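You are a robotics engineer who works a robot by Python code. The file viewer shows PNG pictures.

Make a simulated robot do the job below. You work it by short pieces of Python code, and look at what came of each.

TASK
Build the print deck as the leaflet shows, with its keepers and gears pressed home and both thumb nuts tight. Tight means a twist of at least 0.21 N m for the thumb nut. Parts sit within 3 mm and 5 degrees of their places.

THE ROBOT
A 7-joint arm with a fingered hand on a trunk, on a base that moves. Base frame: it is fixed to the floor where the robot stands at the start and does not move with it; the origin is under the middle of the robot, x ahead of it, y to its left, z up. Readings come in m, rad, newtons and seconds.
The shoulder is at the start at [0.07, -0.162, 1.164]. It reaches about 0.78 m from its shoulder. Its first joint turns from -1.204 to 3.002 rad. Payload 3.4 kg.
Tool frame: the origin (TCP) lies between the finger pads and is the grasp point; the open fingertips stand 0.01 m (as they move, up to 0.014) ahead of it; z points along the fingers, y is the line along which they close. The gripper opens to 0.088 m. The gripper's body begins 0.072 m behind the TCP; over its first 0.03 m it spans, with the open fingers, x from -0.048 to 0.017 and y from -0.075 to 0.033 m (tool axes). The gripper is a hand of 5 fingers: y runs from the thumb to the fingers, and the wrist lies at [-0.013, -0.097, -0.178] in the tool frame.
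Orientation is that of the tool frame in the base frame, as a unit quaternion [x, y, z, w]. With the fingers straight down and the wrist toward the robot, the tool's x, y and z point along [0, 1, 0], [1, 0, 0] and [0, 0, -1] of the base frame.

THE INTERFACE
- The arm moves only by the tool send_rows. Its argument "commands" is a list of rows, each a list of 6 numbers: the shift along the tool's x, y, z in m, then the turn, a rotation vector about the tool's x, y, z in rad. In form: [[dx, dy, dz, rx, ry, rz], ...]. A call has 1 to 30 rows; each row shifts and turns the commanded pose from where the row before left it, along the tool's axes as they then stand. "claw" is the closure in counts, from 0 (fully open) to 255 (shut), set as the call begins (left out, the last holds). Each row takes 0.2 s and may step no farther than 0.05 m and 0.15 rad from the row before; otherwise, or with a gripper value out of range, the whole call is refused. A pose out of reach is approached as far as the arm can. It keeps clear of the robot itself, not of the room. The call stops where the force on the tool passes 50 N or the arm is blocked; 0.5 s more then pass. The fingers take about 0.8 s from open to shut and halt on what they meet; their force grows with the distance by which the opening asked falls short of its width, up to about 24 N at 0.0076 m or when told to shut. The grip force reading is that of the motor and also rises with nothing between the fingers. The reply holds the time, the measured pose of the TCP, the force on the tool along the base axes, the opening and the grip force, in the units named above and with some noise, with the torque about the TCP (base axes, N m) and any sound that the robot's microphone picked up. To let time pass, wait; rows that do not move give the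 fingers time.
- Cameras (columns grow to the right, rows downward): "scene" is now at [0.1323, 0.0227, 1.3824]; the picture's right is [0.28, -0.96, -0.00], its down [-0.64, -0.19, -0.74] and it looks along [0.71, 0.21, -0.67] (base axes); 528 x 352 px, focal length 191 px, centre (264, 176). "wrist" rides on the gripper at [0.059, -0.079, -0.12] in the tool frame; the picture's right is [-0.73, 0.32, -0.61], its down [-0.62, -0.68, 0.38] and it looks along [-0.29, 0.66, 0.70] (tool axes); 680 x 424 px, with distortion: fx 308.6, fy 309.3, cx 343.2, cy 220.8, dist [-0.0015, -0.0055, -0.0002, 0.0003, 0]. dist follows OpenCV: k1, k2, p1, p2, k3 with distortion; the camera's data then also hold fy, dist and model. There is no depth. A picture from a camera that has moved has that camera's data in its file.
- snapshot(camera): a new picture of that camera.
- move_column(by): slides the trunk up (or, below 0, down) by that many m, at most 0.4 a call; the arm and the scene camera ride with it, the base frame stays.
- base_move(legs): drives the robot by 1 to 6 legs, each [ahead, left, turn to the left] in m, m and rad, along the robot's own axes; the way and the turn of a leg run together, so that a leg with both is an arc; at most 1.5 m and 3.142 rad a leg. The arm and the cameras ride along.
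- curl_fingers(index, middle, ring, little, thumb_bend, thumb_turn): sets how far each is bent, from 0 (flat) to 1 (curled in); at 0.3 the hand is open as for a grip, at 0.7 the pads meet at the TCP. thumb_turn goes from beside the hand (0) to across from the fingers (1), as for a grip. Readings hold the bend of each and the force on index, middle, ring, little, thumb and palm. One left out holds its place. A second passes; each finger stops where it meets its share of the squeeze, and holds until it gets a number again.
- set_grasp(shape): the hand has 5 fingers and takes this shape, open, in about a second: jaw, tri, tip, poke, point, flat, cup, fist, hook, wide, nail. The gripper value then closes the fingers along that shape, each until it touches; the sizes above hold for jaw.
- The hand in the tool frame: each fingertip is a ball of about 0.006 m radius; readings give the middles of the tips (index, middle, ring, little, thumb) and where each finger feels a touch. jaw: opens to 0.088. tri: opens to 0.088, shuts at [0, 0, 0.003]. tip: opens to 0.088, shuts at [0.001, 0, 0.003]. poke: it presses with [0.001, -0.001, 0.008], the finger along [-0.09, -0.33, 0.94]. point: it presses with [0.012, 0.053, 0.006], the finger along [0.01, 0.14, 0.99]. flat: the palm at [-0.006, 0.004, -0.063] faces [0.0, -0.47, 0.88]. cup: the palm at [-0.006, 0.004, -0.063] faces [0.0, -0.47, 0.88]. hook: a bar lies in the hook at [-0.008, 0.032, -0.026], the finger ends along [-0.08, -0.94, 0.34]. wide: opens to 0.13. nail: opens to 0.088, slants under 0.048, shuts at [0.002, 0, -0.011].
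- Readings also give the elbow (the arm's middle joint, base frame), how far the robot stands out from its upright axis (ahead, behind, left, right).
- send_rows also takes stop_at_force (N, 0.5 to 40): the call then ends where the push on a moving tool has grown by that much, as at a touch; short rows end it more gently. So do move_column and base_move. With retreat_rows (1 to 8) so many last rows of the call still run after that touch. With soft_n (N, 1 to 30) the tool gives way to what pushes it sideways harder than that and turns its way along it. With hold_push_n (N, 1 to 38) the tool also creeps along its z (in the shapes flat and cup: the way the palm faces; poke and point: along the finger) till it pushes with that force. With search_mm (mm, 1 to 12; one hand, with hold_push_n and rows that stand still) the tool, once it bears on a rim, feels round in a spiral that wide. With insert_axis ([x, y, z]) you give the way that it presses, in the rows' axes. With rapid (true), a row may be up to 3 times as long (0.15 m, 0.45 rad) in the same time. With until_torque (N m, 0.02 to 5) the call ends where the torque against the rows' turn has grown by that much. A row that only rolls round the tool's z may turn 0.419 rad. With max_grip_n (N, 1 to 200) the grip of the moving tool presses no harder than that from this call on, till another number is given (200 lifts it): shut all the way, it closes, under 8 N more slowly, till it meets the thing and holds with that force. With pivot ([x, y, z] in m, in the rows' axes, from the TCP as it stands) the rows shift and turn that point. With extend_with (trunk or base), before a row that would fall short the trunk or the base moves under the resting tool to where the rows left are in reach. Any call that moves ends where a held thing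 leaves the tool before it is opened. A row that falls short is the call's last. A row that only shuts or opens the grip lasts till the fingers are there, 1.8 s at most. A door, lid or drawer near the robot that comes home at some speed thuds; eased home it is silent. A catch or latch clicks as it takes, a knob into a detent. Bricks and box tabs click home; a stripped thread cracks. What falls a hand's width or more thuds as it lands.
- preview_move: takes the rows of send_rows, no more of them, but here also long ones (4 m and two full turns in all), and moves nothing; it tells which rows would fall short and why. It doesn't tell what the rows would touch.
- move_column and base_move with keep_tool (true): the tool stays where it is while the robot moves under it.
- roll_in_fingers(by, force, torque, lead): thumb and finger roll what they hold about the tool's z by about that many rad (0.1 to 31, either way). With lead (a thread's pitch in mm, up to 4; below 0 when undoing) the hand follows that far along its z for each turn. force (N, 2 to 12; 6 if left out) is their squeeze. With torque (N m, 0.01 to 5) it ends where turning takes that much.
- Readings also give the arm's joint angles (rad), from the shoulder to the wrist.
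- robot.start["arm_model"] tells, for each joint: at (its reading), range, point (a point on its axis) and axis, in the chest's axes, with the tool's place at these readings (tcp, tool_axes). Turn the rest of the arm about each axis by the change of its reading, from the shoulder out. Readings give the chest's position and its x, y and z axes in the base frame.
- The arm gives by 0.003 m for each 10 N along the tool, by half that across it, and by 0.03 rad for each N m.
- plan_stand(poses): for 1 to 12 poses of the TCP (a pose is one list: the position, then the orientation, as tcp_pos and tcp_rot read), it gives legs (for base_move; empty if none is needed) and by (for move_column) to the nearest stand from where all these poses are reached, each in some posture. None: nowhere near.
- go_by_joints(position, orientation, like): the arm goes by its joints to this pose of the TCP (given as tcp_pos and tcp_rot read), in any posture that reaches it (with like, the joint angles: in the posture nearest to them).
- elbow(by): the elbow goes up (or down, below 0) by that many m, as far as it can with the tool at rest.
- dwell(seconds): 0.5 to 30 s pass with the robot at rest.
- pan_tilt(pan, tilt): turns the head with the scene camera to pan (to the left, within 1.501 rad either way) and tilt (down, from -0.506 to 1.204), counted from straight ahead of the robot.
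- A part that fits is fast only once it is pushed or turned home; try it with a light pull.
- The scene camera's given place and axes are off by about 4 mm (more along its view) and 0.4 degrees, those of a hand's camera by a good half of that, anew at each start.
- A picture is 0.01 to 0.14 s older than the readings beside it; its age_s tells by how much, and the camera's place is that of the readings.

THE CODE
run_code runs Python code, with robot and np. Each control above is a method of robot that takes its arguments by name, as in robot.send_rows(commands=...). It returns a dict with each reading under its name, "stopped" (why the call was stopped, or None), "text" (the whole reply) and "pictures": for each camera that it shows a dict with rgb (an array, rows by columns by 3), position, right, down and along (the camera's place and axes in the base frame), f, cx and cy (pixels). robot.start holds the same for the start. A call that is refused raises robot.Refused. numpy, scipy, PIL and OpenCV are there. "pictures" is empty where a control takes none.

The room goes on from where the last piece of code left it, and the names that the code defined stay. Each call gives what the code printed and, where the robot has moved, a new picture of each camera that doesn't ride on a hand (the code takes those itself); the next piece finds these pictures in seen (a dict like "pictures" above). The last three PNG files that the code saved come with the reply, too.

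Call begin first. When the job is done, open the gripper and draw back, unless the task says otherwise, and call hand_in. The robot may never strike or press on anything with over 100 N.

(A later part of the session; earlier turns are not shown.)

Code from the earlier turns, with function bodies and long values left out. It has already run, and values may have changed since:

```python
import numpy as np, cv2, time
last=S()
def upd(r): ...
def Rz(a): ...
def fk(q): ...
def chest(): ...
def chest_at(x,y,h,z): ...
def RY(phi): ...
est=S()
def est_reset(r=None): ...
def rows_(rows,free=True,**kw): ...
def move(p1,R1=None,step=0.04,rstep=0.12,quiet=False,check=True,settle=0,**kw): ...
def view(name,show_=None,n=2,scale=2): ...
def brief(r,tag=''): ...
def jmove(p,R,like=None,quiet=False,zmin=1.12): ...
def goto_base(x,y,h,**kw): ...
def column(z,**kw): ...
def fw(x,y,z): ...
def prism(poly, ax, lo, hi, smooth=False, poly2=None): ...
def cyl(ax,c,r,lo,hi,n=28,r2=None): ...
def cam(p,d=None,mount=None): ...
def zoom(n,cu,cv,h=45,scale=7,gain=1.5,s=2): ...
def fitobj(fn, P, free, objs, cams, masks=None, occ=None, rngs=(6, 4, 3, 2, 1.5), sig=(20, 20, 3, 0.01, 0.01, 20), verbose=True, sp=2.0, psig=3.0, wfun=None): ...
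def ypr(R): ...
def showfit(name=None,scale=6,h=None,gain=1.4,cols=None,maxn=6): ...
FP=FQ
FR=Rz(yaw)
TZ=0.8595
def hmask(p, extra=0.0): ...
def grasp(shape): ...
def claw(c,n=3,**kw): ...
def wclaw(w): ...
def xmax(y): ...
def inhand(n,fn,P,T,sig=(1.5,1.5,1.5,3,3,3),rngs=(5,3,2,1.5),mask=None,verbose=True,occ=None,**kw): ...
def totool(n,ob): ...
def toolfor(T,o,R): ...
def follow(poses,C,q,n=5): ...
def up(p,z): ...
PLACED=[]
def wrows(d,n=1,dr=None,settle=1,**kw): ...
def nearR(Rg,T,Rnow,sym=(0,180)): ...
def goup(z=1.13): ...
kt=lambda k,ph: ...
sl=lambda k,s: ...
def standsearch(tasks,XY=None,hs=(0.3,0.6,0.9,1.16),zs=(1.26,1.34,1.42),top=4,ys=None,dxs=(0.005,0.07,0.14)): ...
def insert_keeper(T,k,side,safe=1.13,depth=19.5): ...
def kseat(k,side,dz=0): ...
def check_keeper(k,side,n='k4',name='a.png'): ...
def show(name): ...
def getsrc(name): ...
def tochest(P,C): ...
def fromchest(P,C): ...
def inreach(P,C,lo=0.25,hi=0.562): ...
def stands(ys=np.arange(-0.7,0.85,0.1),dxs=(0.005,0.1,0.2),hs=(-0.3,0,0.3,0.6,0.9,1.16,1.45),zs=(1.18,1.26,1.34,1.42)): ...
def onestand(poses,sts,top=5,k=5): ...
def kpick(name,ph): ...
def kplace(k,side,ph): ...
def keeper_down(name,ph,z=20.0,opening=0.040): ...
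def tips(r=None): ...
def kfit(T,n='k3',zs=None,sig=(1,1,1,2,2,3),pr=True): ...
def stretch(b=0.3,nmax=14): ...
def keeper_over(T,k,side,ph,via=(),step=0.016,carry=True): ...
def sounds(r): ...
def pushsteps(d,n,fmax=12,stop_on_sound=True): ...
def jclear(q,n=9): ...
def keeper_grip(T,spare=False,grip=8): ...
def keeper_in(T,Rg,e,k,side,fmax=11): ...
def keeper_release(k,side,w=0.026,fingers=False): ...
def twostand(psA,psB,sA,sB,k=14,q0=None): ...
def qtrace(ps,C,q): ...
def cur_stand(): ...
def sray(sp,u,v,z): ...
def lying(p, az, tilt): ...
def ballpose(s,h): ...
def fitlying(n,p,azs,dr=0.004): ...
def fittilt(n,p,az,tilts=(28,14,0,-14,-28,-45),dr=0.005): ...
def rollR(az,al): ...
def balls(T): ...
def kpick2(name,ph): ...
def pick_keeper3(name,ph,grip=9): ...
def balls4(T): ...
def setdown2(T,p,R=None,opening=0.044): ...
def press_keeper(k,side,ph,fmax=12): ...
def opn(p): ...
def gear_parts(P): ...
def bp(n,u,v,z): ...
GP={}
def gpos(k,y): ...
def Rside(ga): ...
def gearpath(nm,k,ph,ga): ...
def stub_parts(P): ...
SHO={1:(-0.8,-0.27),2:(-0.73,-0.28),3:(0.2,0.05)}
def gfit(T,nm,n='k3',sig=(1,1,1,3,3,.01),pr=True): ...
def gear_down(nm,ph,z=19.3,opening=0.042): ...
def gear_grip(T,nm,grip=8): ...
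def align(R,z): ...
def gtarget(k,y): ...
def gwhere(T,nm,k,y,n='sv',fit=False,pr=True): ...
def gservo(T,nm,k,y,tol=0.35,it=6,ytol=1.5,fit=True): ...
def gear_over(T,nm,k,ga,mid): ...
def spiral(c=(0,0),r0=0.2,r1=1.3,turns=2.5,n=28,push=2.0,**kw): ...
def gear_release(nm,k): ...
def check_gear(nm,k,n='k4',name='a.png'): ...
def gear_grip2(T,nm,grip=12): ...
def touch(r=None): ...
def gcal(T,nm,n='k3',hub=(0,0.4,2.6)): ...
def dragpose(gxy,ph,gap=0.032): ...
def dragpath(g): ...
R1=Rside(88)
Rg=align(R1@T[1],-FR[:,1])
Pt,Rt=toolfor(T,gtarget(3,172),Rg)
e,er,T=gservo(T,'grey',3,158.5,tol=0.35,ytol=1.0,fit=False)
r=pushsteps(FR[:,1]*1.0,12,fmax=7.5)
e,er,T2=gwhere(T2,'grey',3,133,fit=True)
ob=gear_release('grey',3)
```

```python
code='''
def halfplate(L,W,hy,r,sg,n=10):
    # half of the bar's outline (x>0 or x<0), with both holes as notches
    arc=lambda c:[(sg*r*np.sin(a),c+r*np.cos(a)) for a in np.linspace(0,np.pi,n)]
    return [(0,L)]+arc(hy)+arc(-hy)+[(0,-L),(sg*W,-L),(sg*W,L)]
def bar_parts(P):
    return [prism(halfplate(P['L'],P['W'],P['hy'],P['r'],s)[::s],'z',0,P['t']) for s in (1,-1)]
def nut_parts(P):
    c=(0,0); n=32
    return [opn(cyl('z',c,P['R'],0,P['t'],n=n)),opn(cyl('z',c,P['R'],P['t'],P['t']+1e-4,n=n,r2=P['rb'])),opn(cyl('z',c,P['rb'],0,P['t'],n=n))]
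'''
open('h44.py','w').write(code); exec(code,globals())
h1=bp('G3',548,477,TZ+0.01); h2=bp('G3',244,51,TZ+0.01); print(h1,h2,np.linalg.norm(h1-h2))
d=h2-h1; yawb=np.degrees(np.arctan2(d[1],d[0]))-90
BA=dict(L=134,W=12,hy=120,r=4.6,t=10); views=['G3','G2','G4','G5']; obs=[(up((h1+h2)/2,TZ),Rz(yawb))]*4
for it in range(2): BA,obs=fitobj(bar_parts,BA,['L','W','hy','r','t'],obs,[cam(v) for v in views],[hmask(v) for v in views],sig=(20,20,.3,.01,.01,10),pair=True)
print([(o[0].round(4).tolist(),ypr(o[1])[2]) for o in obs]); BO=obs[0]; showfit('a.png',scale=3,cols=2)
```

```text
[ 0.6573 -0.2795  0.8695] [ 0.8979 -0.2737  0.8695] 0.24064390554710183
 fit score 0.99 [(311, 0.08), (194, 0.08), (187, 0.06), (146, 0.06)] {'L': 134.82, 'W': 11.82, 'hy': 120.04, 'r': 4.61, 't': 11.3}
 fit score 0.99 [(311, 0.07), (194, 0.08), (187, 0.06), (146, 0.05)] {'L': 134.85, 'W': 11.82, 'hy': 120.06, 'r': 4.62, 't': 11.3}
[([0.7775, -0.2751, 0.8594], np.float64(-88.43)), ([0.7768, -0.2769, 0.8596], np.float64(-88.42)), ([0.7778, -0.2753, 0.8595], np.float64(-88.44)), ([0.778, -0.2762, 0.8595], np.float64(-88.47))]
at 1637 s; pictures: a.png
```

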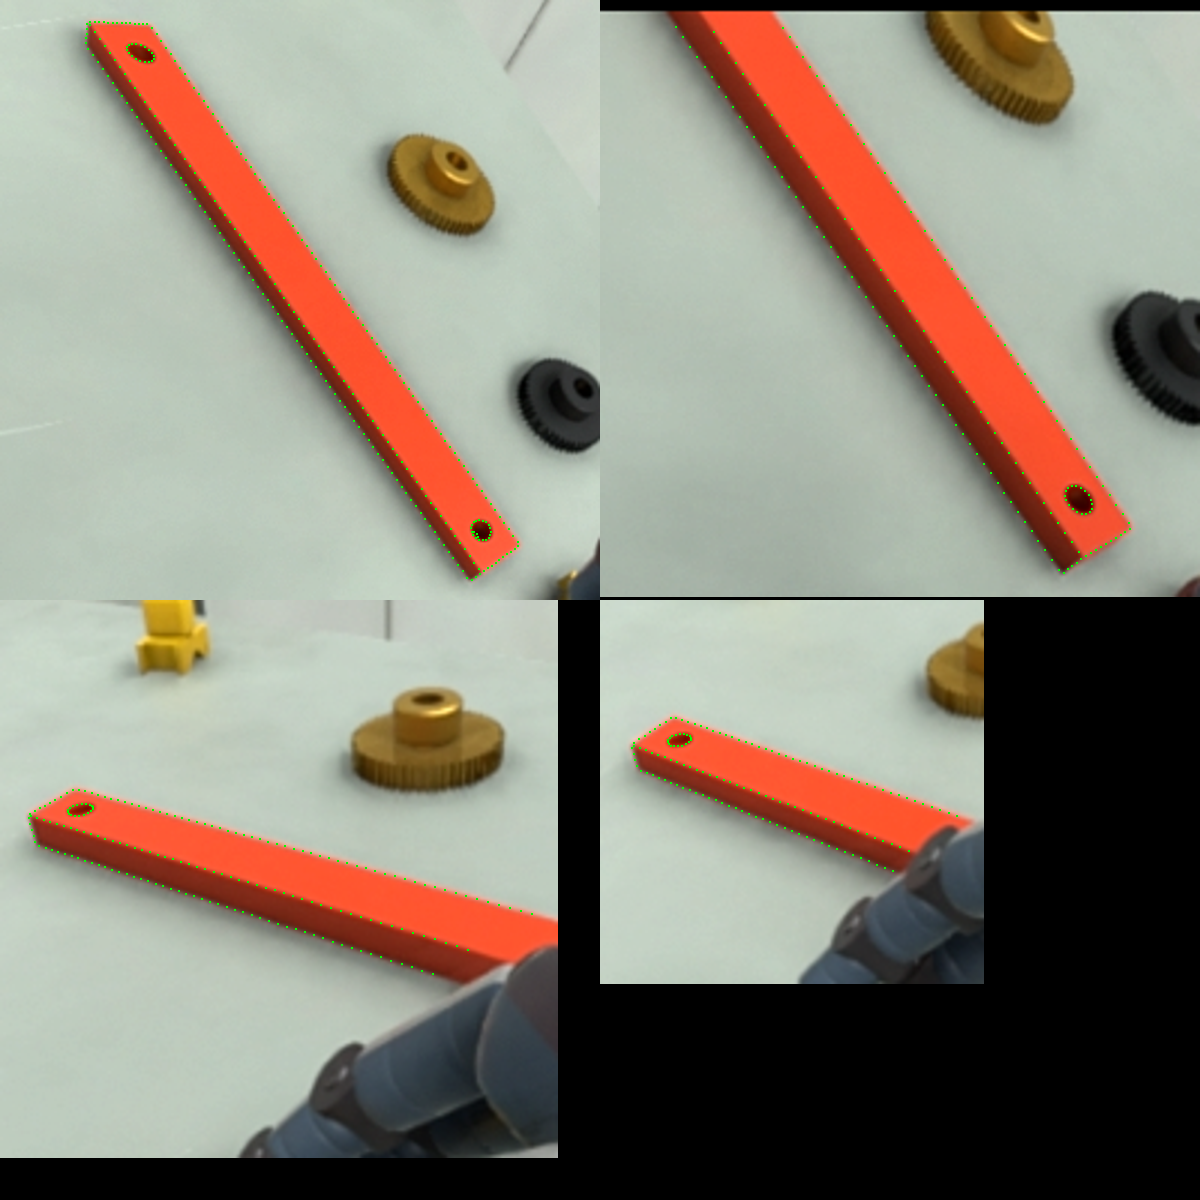

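```python
move(np.array([0.78,-0.1,1.12]),RY(-30),quiet=True)
BO=(np.array([0.7775,-0.276,TZ]),Rz(-88.44)); WT_=FP['z3']+FP['dep']; print(WT_)
barseat=fw(FP['sx'],0,WT_)
def barpath(ph0):
    R0=RY(ph0); R1=RY(1.7); g=up(BO[0]+R0[:,0]*0.006,TZ+0.011); b=barseat+R1[:,0]*0.006+[0,0,0.011]
    return [(up(g,0.95),R0),(g,R0),(up(g,0.93),R0),(np.array([0.79,-0.15,0.93]),RY(ph0/2)),(np.array([0.80,-0.13,1.07]),R1),(up(b,1.07),R1),(b,R1)]
for ph0 in (-88.4,91.6):
    ps_=barpath(ph0)
    for r_ in onestand(ps_,stands(ys=np.arange(-0.4,0.45,0.1),dxs=(0.003,0.07),hs=(0,0.3,0.6,0.9,1.2),zs=(1.26,1.34,1.42)),top=4,k=8): print('   ',ph0,r_); print(qtrace(ps_,chest_at(*r_[1]),r_[2])[[1,4,-1]])
```

```text
134.7854163202971
    -88.4 (0.25, (0.224, -0.0, 0.6, 1.42), [1.08, 1.16, -2.07, 1.23, 1.15, -1.1, 2.58])
[[ 0.83  0.89 -2.04  0.77  1.32 -0.9   2.47]
 [ 1.65  1.49 -2.31  1.91  0.49 -0.8   1.62]
 [ 1.37  0.33 -2.12  1.03  0.92 -0.92  1.77]]
    -88.4 (0.22, (0.221, 0.1, 0.6, 1.34), [1.37, 1.46, -2.21, 1.3, -2.01, 1.1, -0.83])
[[ 1.08  1.2  -2.29  1.   -1.79  0.82 -0.78]
 [ 1.64  1.85 -1.95  1.9  -2.22  0.81 -2.23]
 [ 1.5   0.76 -1.97  1.57 -2.34  1.12 -1.42]]
    -88.4 (0.22, (0.154, 0.1, 0.9, 1.26), [0.6, 1.74, -1.56, 1.07, 1.5, -0.99, 1.99])
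[[ 0.53  1.51 -1.7   0.82  1.65 -0.83  1.97]
 [ 0.53  2.18 -1.35  1.65  1.77 -0.29  0.55]
 [-0.94  2.18  0.31  1.55  1.17 -0.78  1.66]]
    -88.4 (0.19, (0.221, 0.1, 0.3, 1.34), [1.39, 1.05, -2.15, 1.19, -2.0, 1.2, -0.87])
[[ 1.14  0.86 -2.13  0.85 -1.91  1.   -0.9 ]
 [ 1.97  1.33 -2.38  1.82 -2.22  0.73 -2.02]
 [ 1.58  0.26 -2.14  1.28 -2.15  0.95 -1.47]]
    91.6 (0.15, (0.224, -0.0, 0.3, 1.26), [1.28, 1.22, -1.68, 1.02, 2.38, -1.25, -1.76])
[[ 1.08  1.06 -1.67  0.75  2.51 -1.2  -1.97]
 [ 1.83  1.19 -1.93  1.96  1.01 -1.13  1.21]
 [ 1.57  0.02 -1.85  0.97  1.08 -1.17  1.41]]
    91.6 (0.08, (0.224, -0.0, 0.9, 1.26), [0.6, 1.8, -1.94, 0.99, 0.24, 1.23, 0.71])
[[ 0.55  1.49 -2.31  0.72  0.7   1.33  0.52]
 [ 0.42  2.28 -1.18  2.14  0.86 -0.47  1.63]
 [-1.08  2.39  0.53  1.63  1.17 -0.97  1.91]]
    91.6 (0.03, (0.228, -0.2, 1.2, 1.34), [2.25, 2.48, -2.13, 1.4, 1.72, -1.27, -1.45])
[[ 2.44  2.48 -2.3   1.12  1.69 -1.21 -1.66]
 [ 1.99  2.06 -2.17  2.18  0.64 -1.38  1.44]
 [ 1.54  0.64 -2.22  0.85  1.28 -1.    1.67]]
    91.6 (0.03, (0.226, -0.1, 1.2, 1.34), [1.75, 2.22, -2.45, 1.06, -0.51, 1.07, 1.08])
[[ 2.31  2.3  -2.54  0.65 -0.93  1.24  1.03]
 [ 0.39  2.17 -1.49  2.16  0.3  -0.6   2.34]
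 [ 1.23  1.08 -1.56  1.39  0.78 -1.28  1.71]]
at 1641 s; pictures: scene
```

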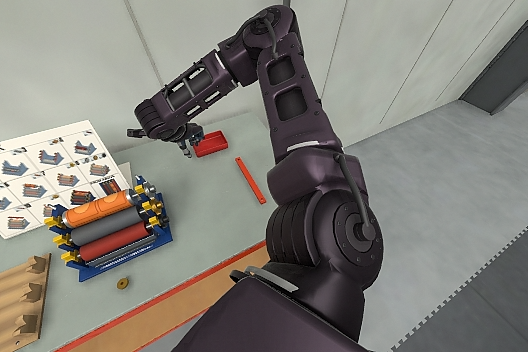

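```python
ps_=barpath(-88.4); res=[]
for z in (1.3,1.36,1.42):
  for h in (0.3,0.6,0.9):
    for yA in (0.0,0.05,0.1,0.15):
        for dy in (0.2,0.3):
            sA=(round(xmax(yA)-0.004,3),yA,h,z); sB=(round(xmax(yA+dy)-0.004,3),yA+dy,h,z)
            q,m_,ps=twostand([(up(ps_[0][0],1.1),ps_[0][1])]+ps_[:5],ps_[5:],sA,sB,k=6)
            if q is not None and m_>0.15:
                tr=qtrace(ps,chest_at(*sA),q); res.append((min(m_,abs(tr[-1,5]),abs(tr[2,5])),sA,sB,tr))
res.sort(key=lambda a:-a[0])
for a in res[:5]: print(a[:3]); print(a[3][[0,2,5,-1]])
```

```text
(0.35, (0.223, 0.0, 0.9, 1.36), (0.216, 0.3, 0.9, 1.36))
[[ 0.19  2.05 -1.18  1.77  1.43 -1.06  2.48]
 [ 0.11  1.37 -1.2   1.18  1.15 -0.95  2.58]
 [ 0.17  2.05 -1.22  2.05  0.21 -0.51  2.27]
 [-0.13  1.8  -0.78  1.85  0.44 -0.61  2.02]]
(0.32, (0.223, 0.0, 0.9, 1.3), (0.216, 0.3, 0.9, 1.3))
[[ 0.21  2.2  -1.14  1.8   1.56 -1.09  2.36]
 [ 0.07  1.57 -1.17  1.41  1.2  -0.98  2.63]
 [ 0.15  2.24 -1.16  2.12  0.35 -0.4   2.21]
 [-0.19  2.05 -0.78  1.94  0.49 -0.5   2.16]]
(0.32, (0.223, 0.0, 0.9, 1.42), (0.218, 0.2, 0.9, 1.42))
[[ 0.35  1.87 -1.32  1.68  1.29 -1.1   2.55]
 [ 0.26  1.14 -1.42  0.82  1.25 -0.84  2.47]
 [ 0.41  1.84 -1.44  1.95  0.17 -0.59  2.18]
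 [ 0.42  1.36 -1.03  1.71  0.47 -0.95  1.7 ]]
(0.32, (0.223, 0.0, 0.9, 1.42), (0.216, 0.3, 0.9, 1.42))
[[ 0.35  1.87 -1.32  1.68  1.29 -1.1   2.55]
 [ 0.26  1.14 -1.42  0.82  1.25 -0.84  2.47]
 [ 0.41  1.84 -1.44  1.95  0.17 -0.59  2.18]
 [ 0.34  1.58 -1.22  1.71  0.36 -0.65  1.93]]
(0.3, (0.223, 0.0, 0.9, 1.3), (0.218, 0.2, 0.9, 1.3))
[[ 0.21  2.2  -1.14  1.8   1.56 -1.09  2.36]
 [ 0.07  1.57 -1.17  1.41  1.2  -0.98  2.63]
 [ 0.15  2.24 -1.16  2.12  0.35 -0.4   2.21]
 [-0.61  2.13 -0.26  1.95  0.69 -0.67  2.18]]
at 1641 s; pictures: none, as the robot has not moved
```

```python
column(1.40); goto_base(0.20,0.0,0.6); goto_base(0.20,0.0,0.9); goto_base(0.221,0.0,0.9); grasp('jaw'); claw(wclaw(0.044),3,max_grip_n=12)
psA=[(up(ps_[0][0],1.1),ps_[0][1])]+ps_[:5]; psB=ps_[5:]; sB=(0.217,0.25,0.9,1.40)
q,m_,ps=twostand(psA,psB,cur_stand(),sB,k=24,q0=np.array([0.3,1.9,-1.3,1.7,1.3,-1.1,2.5])); print(m_,jclear(q)); print(qtrace(ps,chest(),q)[[0,2,5,-1]])
assert min(v[0] for v in jclear(q).values())>0.08
jmove(*psA[0],like=q,quiet=True); move(up(ps_[0][0],0.92),ps_[0][1],settle=1,quiet=True); view('k1','a.png')
_,ob=fitobj(bar_parts,BA,[],[BO],[cam('k1')],[hmask('k1')],sig=(5,5,.3,.01,.01,3)); BO=ob[0]; print(BO[0],ypr(BO[1]),fitobj.sd)
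```

```text
column [0.1949, -0.1066, 1.4031] [0.7792, -0.0998, 1.1849] None
base [0.1986, -0.0016, 0.605] [0.7881, 0.0043, 1.1854] None
base [0.2033, -0.0037, 0.902] [0.7589, 0.176, 1.1857] None
base [0.2179, -0.0004, 0.903] [0.7771, 0.1802, 1.1854] None
0.36 {'frame': (0.079, 'hand'), 'leaf': (0.267, 'hand'), 'rollers': (0.082, 'hand'), 'table': (0.188, 'hand'), 'wall': (0.402, 'cam')}
[[ 0.2   1.92 -1.21  1.69  1.36 -1.05  2.53]
 [ 0.16  1.2  -1.24  0.93  1.16 -0.91  2.5 ]
 [ 0.22  1.9  -1.28  1.98  0.15 -0.57  2.27]
 [ 0.05  1.52 -0.75  1.79  0.48 -0.84  1.76]]
Traceback (most recent call last):
  File "code256", line 4, in <module>
    assert min(v[0] for v in jclear(q).values())>0.08
           ^^^^^^^^^^^^^^^^^^^^^^^^^^^^^^^^^^^^^^^^^^
AssertionError
at 1650 s; pictures: scene
```

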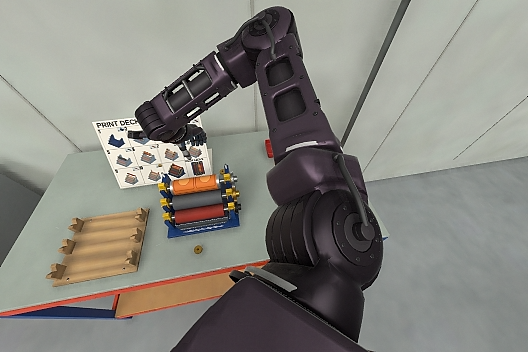

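```python
def jlow(q,n=13):
    q0=np.array(last.r['joint angles']); c_,CR_=chest(); P=np.array([CR_@fk(q0+(np.array(q)-q0)*s)[0]+c_ for s in np.linspace(0,1,n)]); return P[np.argmin(P[:,2])].round(3)
goup(1.25)
psA=[(up(ps_[0][0],1.22),ps_[0][1])]+ps_[:5]
q,m_,ps=twostand(psA,psB,cur_stand(),sB,k=24,q0=np.array([0.3,1.9,-1.3,1.7,1.3,-1.1,2.5])); print(m_,jclear(q),jlow(q)); print(qtrace(ps,chest(),q)[[0,2,5,-1]])
assert min(v[0] for v in jclear(q).values())>0.12 and m_>0.1
jmove(*psA[0],like=q,quiet=True); move(up(ps_[0][0],0.92),ps_[0][1],settle=1,quiet=True); view('k1','a.png')
_,ob=fitobj(bar_parts,BA,[],[BO],[cam('k1')],[hmask('k1')],sig=(5,5,.3,.01,.01,3)); BO=ob[0]; print(BO[0],ypr(BO[1]),fitobj.sd,last.r['joint angles'])
```

```text
0.31 {'frame': (0.109, 'hand'), 'leaf': (0.289, 'hand'), 'rollers': (0.112, 'hand'), 'table': (0.222, 'hand'), 'wall': (0.402, 'cam')} [ 0.71  -0.025  1.046]
[[ 0.13  2.25 -1.11  1.78  1.64 -1.04  2.31]
 [ 0.03  1.18 -1.01  0.93  1.07 -0.96  2.46]
 [ 0.01  1.93 -1.15  1.98  0.06 -0.56  2.43]
 [-0.31  1.48 -0.35  1.79  0.48 -0.86  1.7 ]]
Traceback (most recent call last):
  File "code257", line 6, in <module>
    assert min(v[0] for v in jclear(q).values())>0.12 and m_>0.1
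           ^^^^^^^^^^^^^^^^^^^^^^^^^^^^^^^^^^^^^^^^^^^^^^^^^^^^^
AssertionError
at 1650 s; pictures: scene
```

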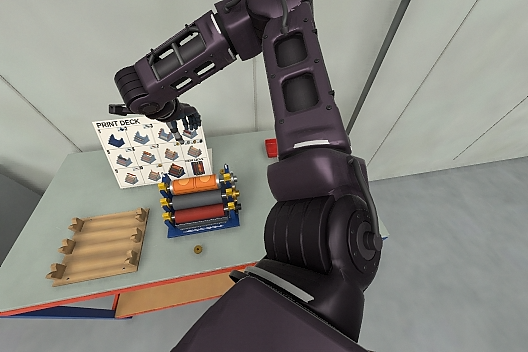

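```python
print(last.r['joint angles'],last.r['elbow'])
r=upd(robot.elbow(by=-0.15)); est_reset(r); print(r['joint angles'],r['elbow'],r['tcp_pos'])
print(jclear(q),jlow(q)); print(follow([(est.p,est.R)]+psA,chest(),last.r['joint angles']))
```

```text
[2.304, 0.888, -2.491, 1.937, 1.285, -1.415, 2.07] [0.6754, -0.052, 1.5281]
[2.304, 0.888, -2.489, 1.939, 1.285, -1.417, 2.072] [0.6754, -0.052, 1.5281] [0.7763, 0.181, 1.2497]
{'frame': (0.109, 'hand'), 'leaf': (0.289, 'hand'), 'rollers': (0.113, 'hand'), 'table': (0.222, 'hand'), 'wall': (0.402, 'cam')} [ 0.71  -0.025  1.046]
(-1, array([ 2.3106,  0.9927, -2.5356,  1.9152,  1.276 , -1.3837,  2.0923]))
at 1651 s; pictures: scene
```

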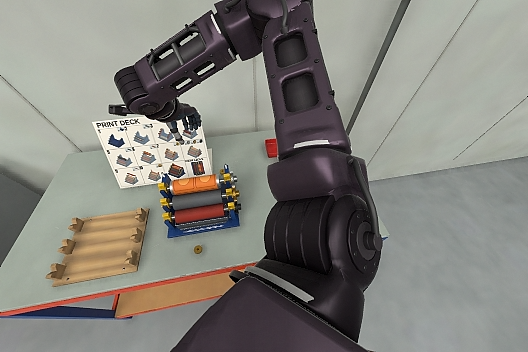

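```python
tgt=tochest(psA[0],chest()); x0,y0,h0_=last.r['robot x, y, heading']
r=upd(robot.base_move(legs=[[0,0,-0.45]])); est_reset(r); print(jclear(q),jlow(q))
jmove(*fromchest(tgt,chest()),like=q,quiet=True)
r=upd(robot.base_move(legs=[[0,0,0.45]])); est_reset(r); print(r['robot x, y, heading'],r['tcp_pos'],r['joint angles'])
move(up(ps_[0][0],0.92),ps_[0][1],settle=1,quiet=True); view('k1','a.png')
_,ob=fitobj(bar_parts,BA,[],[BO],[cam('k1')],[hmask('k1')],sig=(5,5,.3,.01,.01,3)); BO=ob[0]; print(BO[0],ypr(BO[1]),fitobj.sd,last.r['joint angles'])
```

```text
{'frame': (0.24, 'hand'), 'leaf': (0.379, 'cam'), 'rollers': (0.232, 'hand'), 'table': (0.222, 'hand'), 'wall': (0.446, 'hand')} [ 0.653 -0.232  1.046]
[0.2159, -0.0017, 0.912] [0.785, -0.2745, 1.2204] [0.152, 2.26, -1.112, 1.803, 1.632, -1.063, 2.314]
 fit score 0.95 [(287, 0.13)] {}
[ 0.7767 -0.2751  0.8598] [ -0.    -0.   -88.45] [0.0853 0.0752 0.1367 0.01   0.01   0.0336] [0.03, 1.386, -1.094, 1.21, 1.136, -0.983, 2.583]
at 1661 s; pictures: scene, a.png
```

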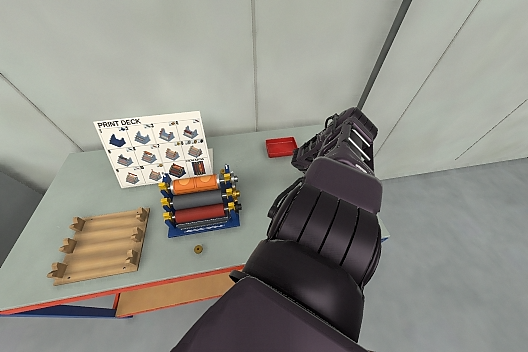

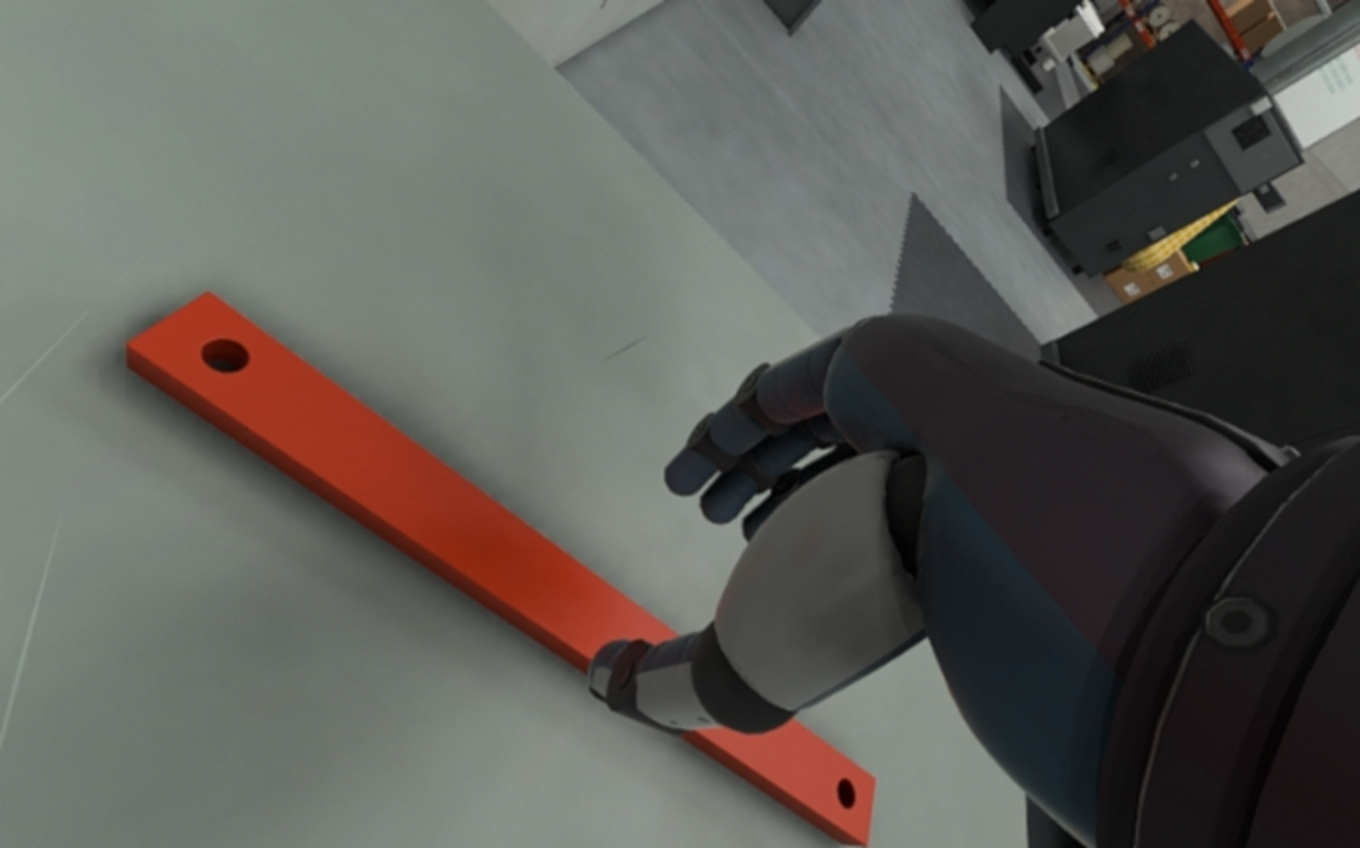

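```python
code='''
def bfit(T,n='k3',sig=(1.5,1.5,1.5,3,3,3),pr=True):
    view(n)
    for i in range(2): T=inhand(n,bar_parts,BA,T,sig=sig,mask=hmask(n,0.0008),verbose=False,rngs=(8,5,3,2,1.5) if i==0 else (2,1.5))
    if pr: print(' bar',(T[0]*1000).round(1),'long axis',np.degrees(np.arcsin(T[1][1:,1])).round(2),'twist',np.degrees(np.arcsin(T[1][2,0])).round(2),'score',round(fitobj.score,2),last.r['finger forces'],last.r['gripper_width'])
    return T
'''
open('h45.py','w').write(code); exec(code,globals())
R=RY(ypr(BO[1])[2]+5); g=BO[0]+RY(ypr(BO[1])[2])@np.array([0.003,0.001,0])
move(up(g,TZ+0.021),R,step=0.012,settle=1,quiet=True)
r=rows_([[0,0,0.003,0,0,0]]*5,stop_at_force=2.5); print(' touch z',r['tcp_pos'][2]-TZ,bool(r['stopped']),r['finger forces'])
view('k2'); T=bfit(totool('k2',BO),'k2',sig=(3,3,1,.3,.3,1))
r=claw(255,6,max_grip_n=8); print(r['gripper_width'],r['finger forces'],r['contact_force'],touch()); T=bfit(T)
for i in range(4):
    r=wrows([0,0,2],settle=2); print(r['mean force'],r['torque']); T=bfit(T)
    if T[0][2]>0.0135: break
showfit('b.png',scale=2)
```

```text
touch z 0.011599999999999944 True [0.1, 0.1, 0.0, 0.1, 0.0, 0.1]
 bar [-4.5 -0.1  9.6] long axis [4.84 0.02] twist -0.04 score 0.96 [0.1, 0.1, 0.0, 0.1, 0.0, 0.1] 0.0441
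0.0171 [4.5, 2.2, 2.0, 0.1, 8.8, 0.0] [-0.9, -0.4, 0.4] ['touch: [[0.0055, 0.011, 0.0031], [-0.0086, 0.0091, 0.0029], [-0.0235, 0.0081, 0.0009], -, [0.0005, -0.0133, 0.0029]]']
 bar [-4.2 -2.4  9.9] long axis [5.2  0.05] twist -0.05 score 0.95 [4.5, 2.2, 2.0, 0.1, 8.8, 0.0] 0.0171
[0.01, -0.08, -1.24] [0.03, -0.01, 0.01]
 bar [-3.9 -2.5 10.1] long axis [ 6.64 -0.29] twist -0.57 score 0.95 [5.0, 2.0, 1.5, 0.0, 8.4, 0.0] 0.0171
[0.28, 0.02, -1.08] [0.0, -0.01, 0.01]
 bar [-4.1 -2.7  9.9] long axis [ 6.23 -0.4 ] twist 0.19 score 0.95 [4.6, 2.0, 1.8, 0.1, 8.4, 0.0] 0.0177
[-0.08, -0.18, -1.24] [0.0, -0.02, -0.01]
 bar [-4.2 -2.7  9.8] long axis [ 6.2  -0.44] twist 0.3 score 0.95 [4.7, 2.1, 1.7, 0.1, 8.4, 0.1] 0.0177
[-0.06, -0.08, -1.18] [-0.03, 0.03, -0.01]
 bar [-4.2 -2.8  9.8] long axis [ 6.18 -0.47] twist 0.37 score 0.93 [4.7, 2.0, 1.7, 0.1, 8.2, 0.0] 0.0177
at 1669 s; pictures: scene, b.png
```

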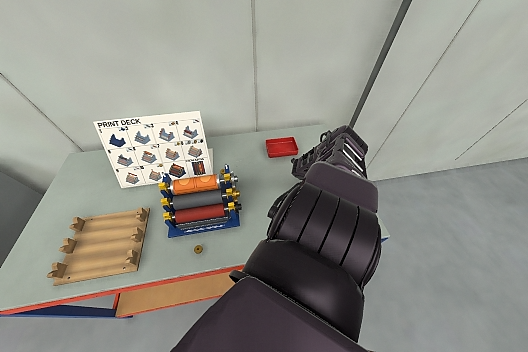

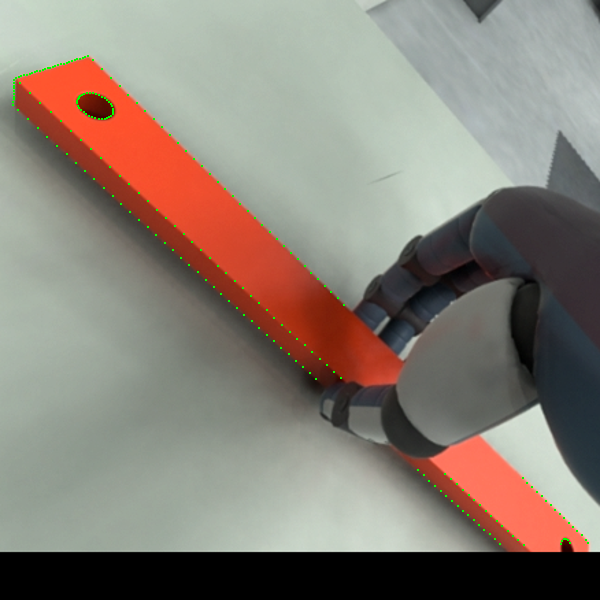

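```python
import inspect
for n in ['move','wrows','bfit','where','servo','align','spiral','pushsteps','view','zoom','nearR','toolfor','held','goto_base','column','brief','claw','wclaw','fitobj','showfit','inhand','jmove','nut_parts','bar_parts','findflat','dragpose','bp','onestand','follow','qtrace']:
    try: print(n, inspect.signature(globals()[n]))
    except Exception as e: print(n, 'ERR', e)
import glob,re
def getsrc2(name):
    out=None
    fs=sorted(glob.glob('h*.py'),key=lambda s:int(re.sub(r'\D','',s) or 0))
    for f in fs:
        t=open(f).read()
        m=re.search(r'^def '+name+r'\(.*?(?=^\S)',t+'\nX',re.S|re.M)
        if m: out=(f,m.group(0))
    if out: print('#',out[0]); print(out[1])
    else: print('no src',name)
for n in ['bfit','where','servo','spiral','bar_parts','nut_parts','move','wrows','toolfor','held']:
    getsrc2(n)
print(T)
```

```text
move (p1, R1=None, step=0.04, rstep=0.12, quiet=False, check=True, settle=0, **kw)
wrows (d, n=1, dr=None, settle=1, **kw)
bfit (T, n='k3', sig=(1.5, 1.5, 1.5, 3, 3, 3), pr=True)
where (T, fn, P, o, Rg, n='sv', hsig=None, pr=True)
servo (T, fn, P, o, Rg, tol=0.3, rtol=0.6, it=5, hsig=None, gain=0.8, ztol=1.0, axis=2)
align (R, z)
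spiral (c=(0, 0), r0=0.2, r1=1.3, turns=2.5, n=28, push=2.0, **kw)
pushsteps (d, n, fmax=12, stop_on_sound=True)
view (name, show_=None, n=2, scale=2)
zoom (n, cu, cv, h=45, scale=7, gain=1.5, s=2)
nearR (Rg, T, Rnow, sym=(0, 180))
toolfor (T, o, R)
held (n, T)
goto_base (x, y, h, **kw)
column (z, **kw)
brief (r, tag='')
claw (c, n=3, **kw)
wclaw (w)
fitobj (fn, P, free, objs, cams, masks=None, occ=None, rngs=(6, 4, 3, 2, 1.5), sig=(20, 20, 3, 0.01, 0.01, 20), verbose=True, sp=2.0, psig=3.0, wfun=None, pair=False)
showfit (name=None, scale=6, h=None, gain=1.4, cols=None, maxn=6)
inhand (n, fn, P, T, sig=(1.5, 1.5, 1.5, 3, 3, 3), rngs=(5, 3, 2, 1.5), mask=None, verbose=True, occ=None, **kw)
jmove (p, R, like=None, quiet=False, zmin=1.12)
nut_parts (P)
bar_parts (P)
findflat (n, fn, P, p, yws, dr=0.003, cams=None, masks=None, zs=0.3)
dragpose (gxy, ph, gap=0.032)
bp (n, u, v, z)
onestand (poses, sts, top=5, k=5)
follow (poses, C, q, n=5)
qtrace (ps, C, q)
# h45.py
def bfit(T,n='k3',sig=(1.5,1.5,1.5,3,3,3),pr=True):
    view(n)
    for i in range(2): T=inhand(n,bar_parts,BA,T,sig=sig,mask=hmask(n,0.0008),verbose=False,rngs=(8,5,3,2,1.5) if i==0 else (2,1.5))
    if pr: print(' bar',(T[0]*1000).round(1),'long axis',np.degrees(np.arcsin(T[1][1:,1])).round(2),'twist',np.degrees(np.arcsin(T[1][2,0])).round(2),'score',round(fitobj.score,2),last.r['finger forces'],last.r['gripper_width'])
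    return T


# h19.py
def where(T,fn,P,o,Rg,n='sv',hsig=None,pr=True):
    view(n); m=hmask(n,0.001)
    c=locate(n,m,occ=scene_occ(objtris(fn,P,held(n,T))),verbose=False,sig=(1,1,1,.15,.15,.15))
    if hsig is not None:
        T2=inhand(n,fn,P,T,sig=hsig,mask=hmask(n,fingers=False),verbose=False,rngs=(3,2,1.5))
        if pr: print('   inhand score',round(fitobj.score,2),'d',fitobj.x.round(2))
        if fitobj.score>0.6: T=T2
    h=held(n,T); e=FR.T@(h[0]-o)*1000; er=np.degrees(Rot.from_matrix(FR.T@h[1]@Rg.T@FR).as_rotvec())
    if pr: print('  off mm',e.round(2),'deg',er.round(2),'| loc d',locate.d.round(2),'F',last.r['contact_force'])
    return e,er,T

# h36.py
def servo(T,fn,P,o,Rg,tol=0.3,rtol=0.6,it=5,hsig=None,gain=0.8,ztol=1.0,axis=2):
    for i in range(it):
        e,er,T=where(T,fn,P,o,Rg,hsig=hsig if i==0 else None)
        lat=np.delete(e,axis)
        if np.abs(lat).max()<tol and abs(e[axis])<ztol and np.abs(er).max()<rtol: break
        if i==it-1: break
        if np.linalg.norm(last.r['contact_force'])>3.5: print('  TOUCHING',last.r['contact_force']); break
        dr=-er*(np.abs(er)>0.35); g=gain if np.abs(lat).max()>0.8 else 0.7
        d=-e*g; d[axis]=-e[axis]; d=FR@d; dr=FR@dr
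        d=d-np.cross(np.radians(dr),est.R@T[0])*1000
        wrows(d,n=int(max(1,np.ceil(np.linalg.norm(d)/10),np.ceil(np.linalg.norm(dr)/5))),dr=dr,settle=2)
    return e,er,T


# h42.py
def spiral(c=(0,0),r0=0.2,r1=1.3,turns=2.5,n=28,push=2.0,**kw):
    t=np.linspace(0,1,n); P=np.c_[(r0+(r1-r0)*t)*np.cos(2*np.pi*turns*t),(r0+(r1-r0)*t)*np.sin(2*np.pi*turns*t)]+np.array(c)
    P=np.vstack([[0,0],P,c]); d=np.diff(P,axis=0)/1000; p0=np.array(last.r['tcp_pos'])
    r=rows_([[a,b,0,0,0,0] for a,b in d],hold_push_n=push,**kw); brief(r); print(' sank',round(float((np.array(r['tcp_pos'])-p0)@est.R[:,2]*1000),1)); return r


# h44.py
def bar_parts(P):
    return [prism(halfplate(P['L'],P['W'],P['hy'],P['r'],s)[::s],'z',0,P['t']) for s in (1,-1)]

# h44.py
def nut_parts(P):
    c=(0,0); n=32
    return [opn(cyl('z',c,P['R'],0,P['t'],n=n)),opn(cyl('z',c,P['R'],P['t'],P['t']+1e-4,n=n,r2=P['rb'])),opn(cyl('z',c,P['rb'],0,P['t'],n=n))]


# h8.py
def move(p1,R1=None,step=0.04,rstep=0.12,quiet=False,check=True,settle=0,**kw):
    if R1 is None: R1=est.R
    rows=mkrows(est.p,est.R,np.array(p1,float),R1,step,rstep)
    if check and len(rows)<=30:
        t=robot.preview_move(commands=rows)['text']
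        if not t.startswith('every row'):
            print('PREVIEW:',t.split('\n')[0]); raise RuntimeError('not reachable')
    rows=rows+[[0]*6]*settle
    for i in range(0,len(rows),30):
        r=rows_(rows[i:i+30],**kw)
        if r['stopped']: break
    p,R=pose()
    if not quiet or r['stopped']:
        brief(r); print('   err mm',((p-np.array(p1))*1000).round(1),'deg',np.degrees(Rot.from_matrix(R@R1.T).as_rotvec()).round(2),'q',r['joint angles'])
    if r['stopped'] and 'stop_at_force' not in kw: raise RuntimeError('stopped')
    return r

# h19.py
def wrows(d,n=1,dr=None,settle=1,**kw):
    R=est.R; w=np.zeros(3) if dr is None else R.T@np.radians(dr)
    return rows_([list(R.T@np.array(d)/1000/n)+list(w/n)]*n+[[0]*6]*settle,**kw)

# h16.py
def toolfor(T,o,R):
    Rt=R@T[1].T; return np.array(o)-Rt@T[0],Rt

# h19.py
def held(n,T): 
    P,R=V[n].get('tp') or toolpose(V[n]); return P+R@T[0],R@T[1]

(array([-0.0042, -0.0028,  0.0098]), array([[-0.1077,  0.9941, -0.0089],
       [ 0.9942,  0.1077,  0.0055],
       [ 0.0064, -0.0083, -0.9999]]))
at 1669 s; pictures: none, as the robot has not moved
```

```python
print(est.p, ypr(est.R), last.r['finger forces'])
move([0.780,-0.276,0.93],step=0.008,settle=2)
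T=bfit(T); showfit('a.png',scale=3) if False else None
view('k3','k3.png')
```

```text
[ 0.7804 -0.2742  0.8781] [-179.89   -0.12    6.54] [4.7, 2.0, 1.7, 0.1, 8.2, 0.0]
 t=1670.8 p=[0.78, -0.277, 0.9303] F=[0.1, -0.8, -1.2] T=[0.0, -0.03, 0.01] w=0.0174 ff=[4.4, 2.1, 2.3, 0.1, 8.9, 0.0] stop=None
   > mean force: [-0.48, 0.07, -1.23]
   > touch: [[0.0053, 0.0099, 0.0038], [-0.0093, 0.0087, 0.0031], [-0.0212, 0.0079, 0.0011], -, [-0.0003, -0.0141, 0.0034]]
   err mm [ 0.  -1.   0.3] deg [0. 0. 0.] q [-0.024, 1.443, -1.093, 1.304, 1.075, -0.93, 2.618]
 bar [-4.1 -2.6 10. ] long axis [ 5.29 -0.29] twist -0.02 score 0.95 [4.4, 2.1, 2.3, 0.1, 8.9, 0.0] 0.0174
at 1671 s; pictures: scene, k3.png
```

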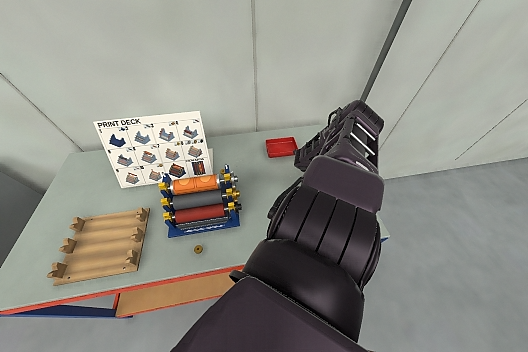

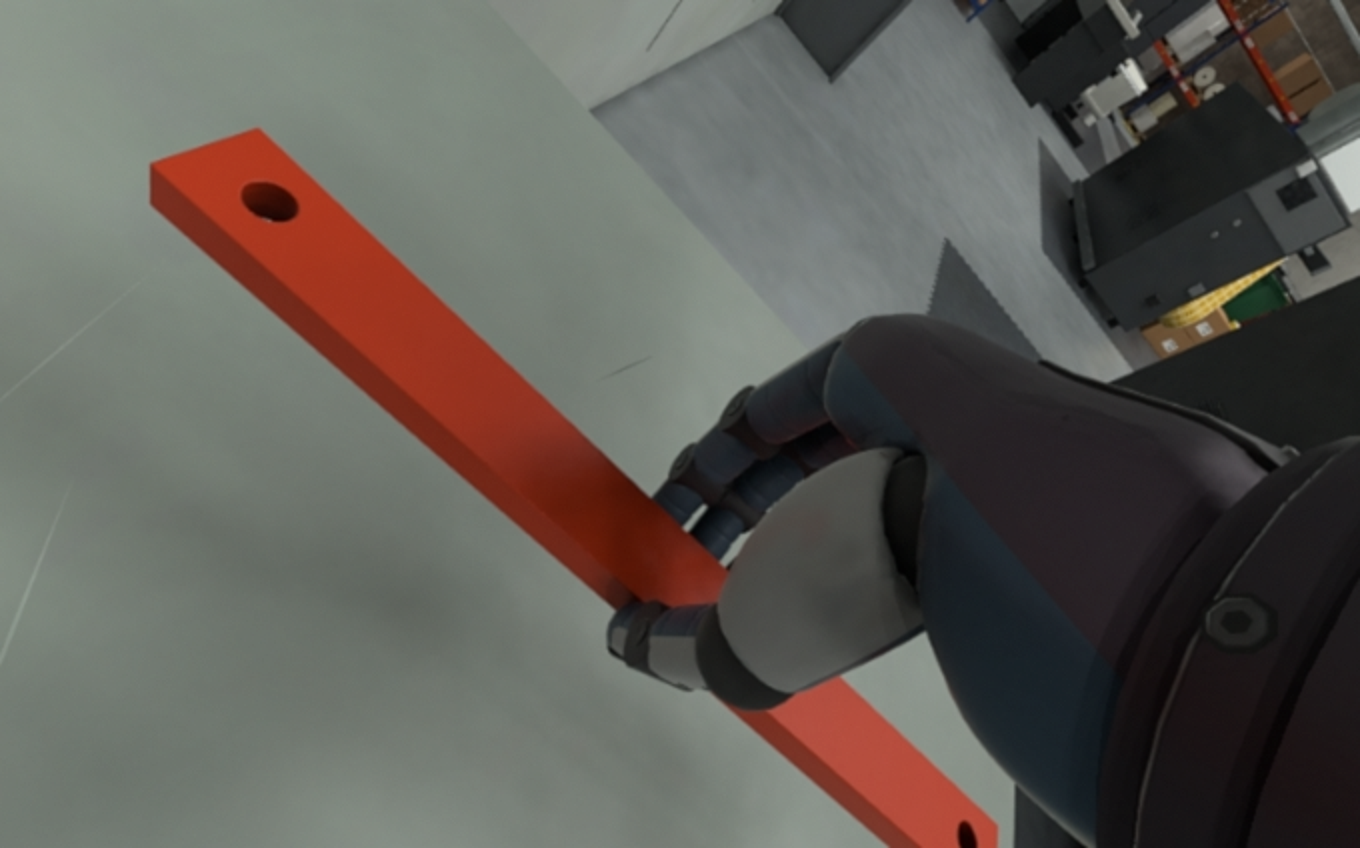

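```python
move([0.79,-0.15,0.93],RY(-40),step=0.012,rstep=0.05,settle=2)
T=bfit(T)
```

```text
t=1674.7 p=[0.7903, -0.1495, 0.9307] F=[-0.3, -0.6, -0.5] T=[0.0, 0.0, 0.02] w=0.0177 ff=[4.8, 2.2, 2.0, 0.0, 8.9, 0.0] stop=None
   > mean force: [0.2, 0.2, -1.08]
   > touch: [[0.0062, 0.0114, 0.0029], [-0.0084, 0.0095, 0.0023], [-0.022, 0.0075, 0.0001], -, [0.0004, -0.0142, 0.0018]]
   err mm [0.3 0.5 0.7] deg [0.06 0.15 0.31] q [0.051, 1.415, -1.072, 1.623, 0.473, -0.997, 2.482]
 bar [-3.6 -2.3 10.2] long axis [ 6.66 -0.18] twist -0.58 score 0.95 [4.8, 2.2, 2.0, 0.0, 8.9, 0.0] 0.0177
at 1675 s; pictures: scene
```

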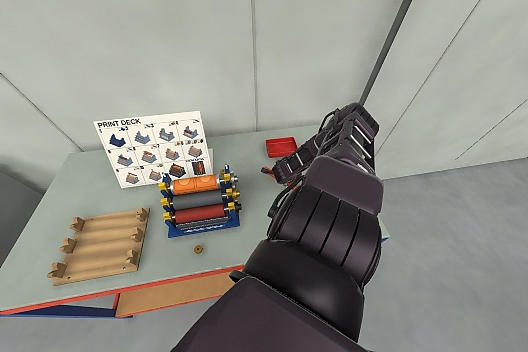

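```python
move([0.80,-0.13,1.07],RY(8),step=0.012,rstep=0.05,settle=2)
T=bfit(T)
print(barseat)
Rg=nearR(FR,T,est.R); p,R=toolfor(T,barseat,Rg); print(p,ypr(R))
poses=[(p+[0,0,0.07],R),(p+[0,0,0.03],R),(p,R)]
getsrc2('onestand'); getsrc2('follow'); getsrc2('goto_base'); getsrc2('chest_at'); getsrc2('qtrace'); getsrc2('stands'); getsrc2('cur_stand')
```

```text
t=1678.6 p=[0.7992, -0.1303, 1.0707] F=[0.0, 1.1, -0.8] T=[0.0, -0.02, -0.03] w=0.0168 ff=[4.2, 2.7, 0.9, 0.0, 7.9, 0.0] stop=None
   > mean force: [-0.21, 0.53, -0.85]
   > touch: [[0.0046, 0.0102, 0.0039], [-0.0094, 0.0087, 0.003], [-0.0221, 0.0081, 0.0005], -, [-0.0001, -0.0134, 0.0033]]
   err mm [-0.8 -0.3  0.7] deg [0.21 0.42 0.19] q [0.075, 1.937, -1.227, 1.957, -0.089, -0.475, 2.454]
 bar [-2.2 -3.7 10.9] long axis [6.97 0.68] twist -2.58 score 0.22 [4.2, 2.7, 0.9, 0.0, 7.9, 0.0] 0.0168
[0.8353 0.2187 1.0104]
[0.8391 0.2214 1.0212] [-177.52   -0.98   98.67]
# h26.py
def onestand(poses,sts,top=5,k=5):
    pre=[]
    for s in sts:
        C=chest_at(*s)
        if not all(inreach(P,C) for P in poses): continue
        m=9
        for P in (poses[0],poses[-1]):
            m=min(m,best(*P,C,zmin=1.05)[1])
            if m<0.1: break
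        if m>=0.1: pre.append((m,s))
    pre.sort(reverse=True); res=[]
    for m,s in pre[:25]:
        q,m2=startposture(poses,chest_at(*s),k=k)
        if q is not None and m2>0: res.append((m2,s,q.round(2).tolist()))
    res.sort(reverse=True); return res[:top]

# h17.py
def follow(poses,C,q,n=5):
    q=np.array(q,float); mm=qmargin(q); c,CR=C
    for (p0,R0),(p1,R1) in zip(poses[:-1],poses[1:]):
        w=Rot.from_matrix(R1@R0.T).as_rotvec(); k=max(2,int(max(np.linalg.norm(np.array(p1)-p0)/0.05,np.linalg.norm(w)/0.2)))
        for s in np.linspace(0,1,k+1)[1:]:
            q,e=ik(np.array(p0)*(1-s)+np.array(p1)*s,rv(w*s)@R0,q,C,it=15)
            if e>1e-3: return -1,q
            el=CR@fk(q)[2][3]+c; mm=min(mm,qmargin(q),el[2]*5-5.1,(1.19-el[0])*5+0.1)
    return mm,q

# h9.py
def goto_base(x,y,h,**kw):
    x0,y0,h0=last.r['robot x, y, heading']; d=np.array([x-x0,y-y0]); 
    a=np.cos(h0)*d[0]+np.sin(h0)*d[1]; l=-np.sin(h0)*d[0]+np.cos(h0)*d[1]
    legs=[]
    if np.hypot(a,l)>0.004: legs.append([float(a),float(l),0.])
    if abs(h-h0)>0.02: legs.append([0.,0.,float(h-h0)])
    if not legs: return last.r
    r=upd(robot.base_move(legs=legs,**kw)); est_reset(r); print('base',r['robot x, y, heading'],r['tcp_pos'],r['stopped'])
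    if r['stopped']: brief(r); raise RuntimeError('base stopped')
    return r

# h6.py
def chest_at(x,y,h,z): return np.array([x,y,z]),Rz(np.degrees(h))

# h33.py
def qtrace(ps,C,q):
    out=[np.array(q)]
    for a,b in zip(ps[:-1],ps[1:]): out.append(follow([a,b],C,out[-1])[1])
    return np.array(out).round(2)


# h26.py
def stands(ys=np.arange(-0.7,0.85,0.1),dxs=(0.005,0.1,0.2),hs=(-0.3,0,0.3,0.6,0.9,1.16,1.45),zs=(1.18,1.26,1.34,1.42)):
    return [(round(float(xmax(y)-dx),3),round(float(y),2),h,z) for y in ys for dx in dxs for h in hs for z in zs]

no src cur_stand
at 1679 s; pictures: scene
```

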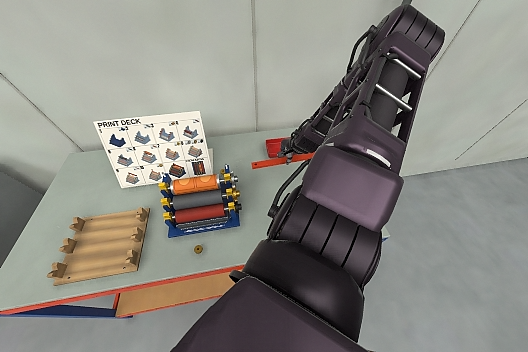

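```python
view('k3','k3.png')
T=(np.array([-3.6,-2.3,10.2])/1000,T[1])
T=bfit(T,sig=(3,3,3,4,4,4)); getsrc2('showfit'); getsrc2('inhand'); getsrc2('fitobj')
```

```text
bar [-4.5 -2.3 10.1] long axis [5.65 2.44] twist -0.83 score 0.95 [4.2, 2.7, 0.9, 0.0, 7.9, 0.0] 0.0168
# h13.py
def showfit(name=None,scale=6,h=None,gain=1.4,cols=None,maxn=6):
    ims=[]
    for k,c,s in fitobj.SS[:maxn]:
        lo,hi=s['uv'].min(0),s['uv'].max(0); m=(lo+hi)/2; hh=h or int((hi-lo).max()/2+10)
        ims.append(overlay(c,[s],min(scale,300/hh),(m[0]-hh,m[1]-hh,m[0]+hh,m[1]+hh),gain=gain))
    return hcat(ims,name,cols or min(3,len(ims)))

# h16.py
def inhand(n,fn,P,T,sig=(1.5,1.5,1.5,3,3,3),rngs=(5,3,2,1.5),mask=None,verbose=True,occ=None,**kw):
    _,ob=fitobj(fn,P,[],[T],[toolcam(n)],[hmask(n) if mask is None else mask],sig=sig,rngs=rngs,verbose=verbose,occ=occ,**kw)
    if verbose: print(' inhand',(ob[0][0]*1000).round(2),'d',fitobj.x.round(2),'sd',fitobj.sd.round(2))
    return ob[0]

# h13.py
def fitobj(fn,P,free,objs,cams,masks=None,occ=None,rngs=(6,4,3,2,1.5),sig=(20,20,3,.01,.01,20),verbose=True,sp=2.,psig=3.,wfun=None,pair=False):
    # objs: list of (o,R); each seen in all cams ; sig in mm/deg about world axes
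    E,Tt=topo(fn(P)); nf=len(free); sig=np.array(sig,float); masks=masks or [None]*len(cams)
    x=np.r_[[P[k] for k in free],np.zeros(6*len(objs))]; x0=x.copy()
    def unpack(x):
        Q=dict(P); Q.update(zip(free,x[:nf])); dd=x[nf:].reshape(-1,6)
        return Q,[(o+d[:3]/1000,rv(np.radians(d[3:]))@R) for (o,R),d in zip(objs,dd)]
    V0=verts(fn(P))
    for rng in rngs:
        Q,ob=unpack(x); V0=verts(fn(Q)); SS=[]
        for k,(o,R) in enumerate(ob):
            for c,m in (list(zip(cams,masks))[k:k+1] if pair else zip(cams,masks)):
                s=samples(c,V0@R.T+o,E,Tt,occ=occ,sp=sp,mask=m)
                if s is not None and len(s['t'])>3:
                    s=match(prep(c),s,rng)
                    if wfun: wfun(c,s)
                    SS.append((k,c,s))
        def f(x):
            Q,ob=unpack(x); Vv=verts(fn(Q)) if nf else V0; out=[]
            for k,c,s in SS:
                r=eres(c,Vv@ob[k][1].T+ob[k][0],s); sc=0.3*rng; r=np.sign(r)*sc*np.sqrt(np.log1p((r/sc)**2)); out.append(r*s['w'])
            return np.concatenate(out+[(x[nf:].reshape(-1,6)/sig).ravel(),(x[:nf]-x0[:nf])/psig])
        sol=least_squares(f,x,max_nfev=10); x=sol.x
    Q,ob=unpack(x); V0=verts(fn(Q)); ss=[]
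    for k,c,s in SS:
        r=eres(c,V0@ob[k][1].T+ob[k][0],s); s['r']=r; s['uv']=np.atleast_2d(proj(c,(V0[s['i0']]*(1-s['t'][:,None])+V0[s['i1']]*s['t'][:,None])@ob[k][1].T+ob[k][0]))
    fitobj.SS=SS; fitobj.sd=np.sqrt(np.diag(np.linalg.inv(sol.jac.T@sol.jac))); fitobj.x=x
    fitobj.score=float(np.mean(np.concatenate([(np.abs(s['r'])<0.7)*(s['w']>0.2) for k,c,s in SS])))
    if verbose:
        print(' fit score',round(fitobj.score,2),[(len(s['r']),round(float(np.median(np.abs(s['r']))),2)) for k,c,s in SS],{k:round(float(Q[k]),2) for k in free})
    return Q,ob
at 1679 s; pictures: k3.png
```

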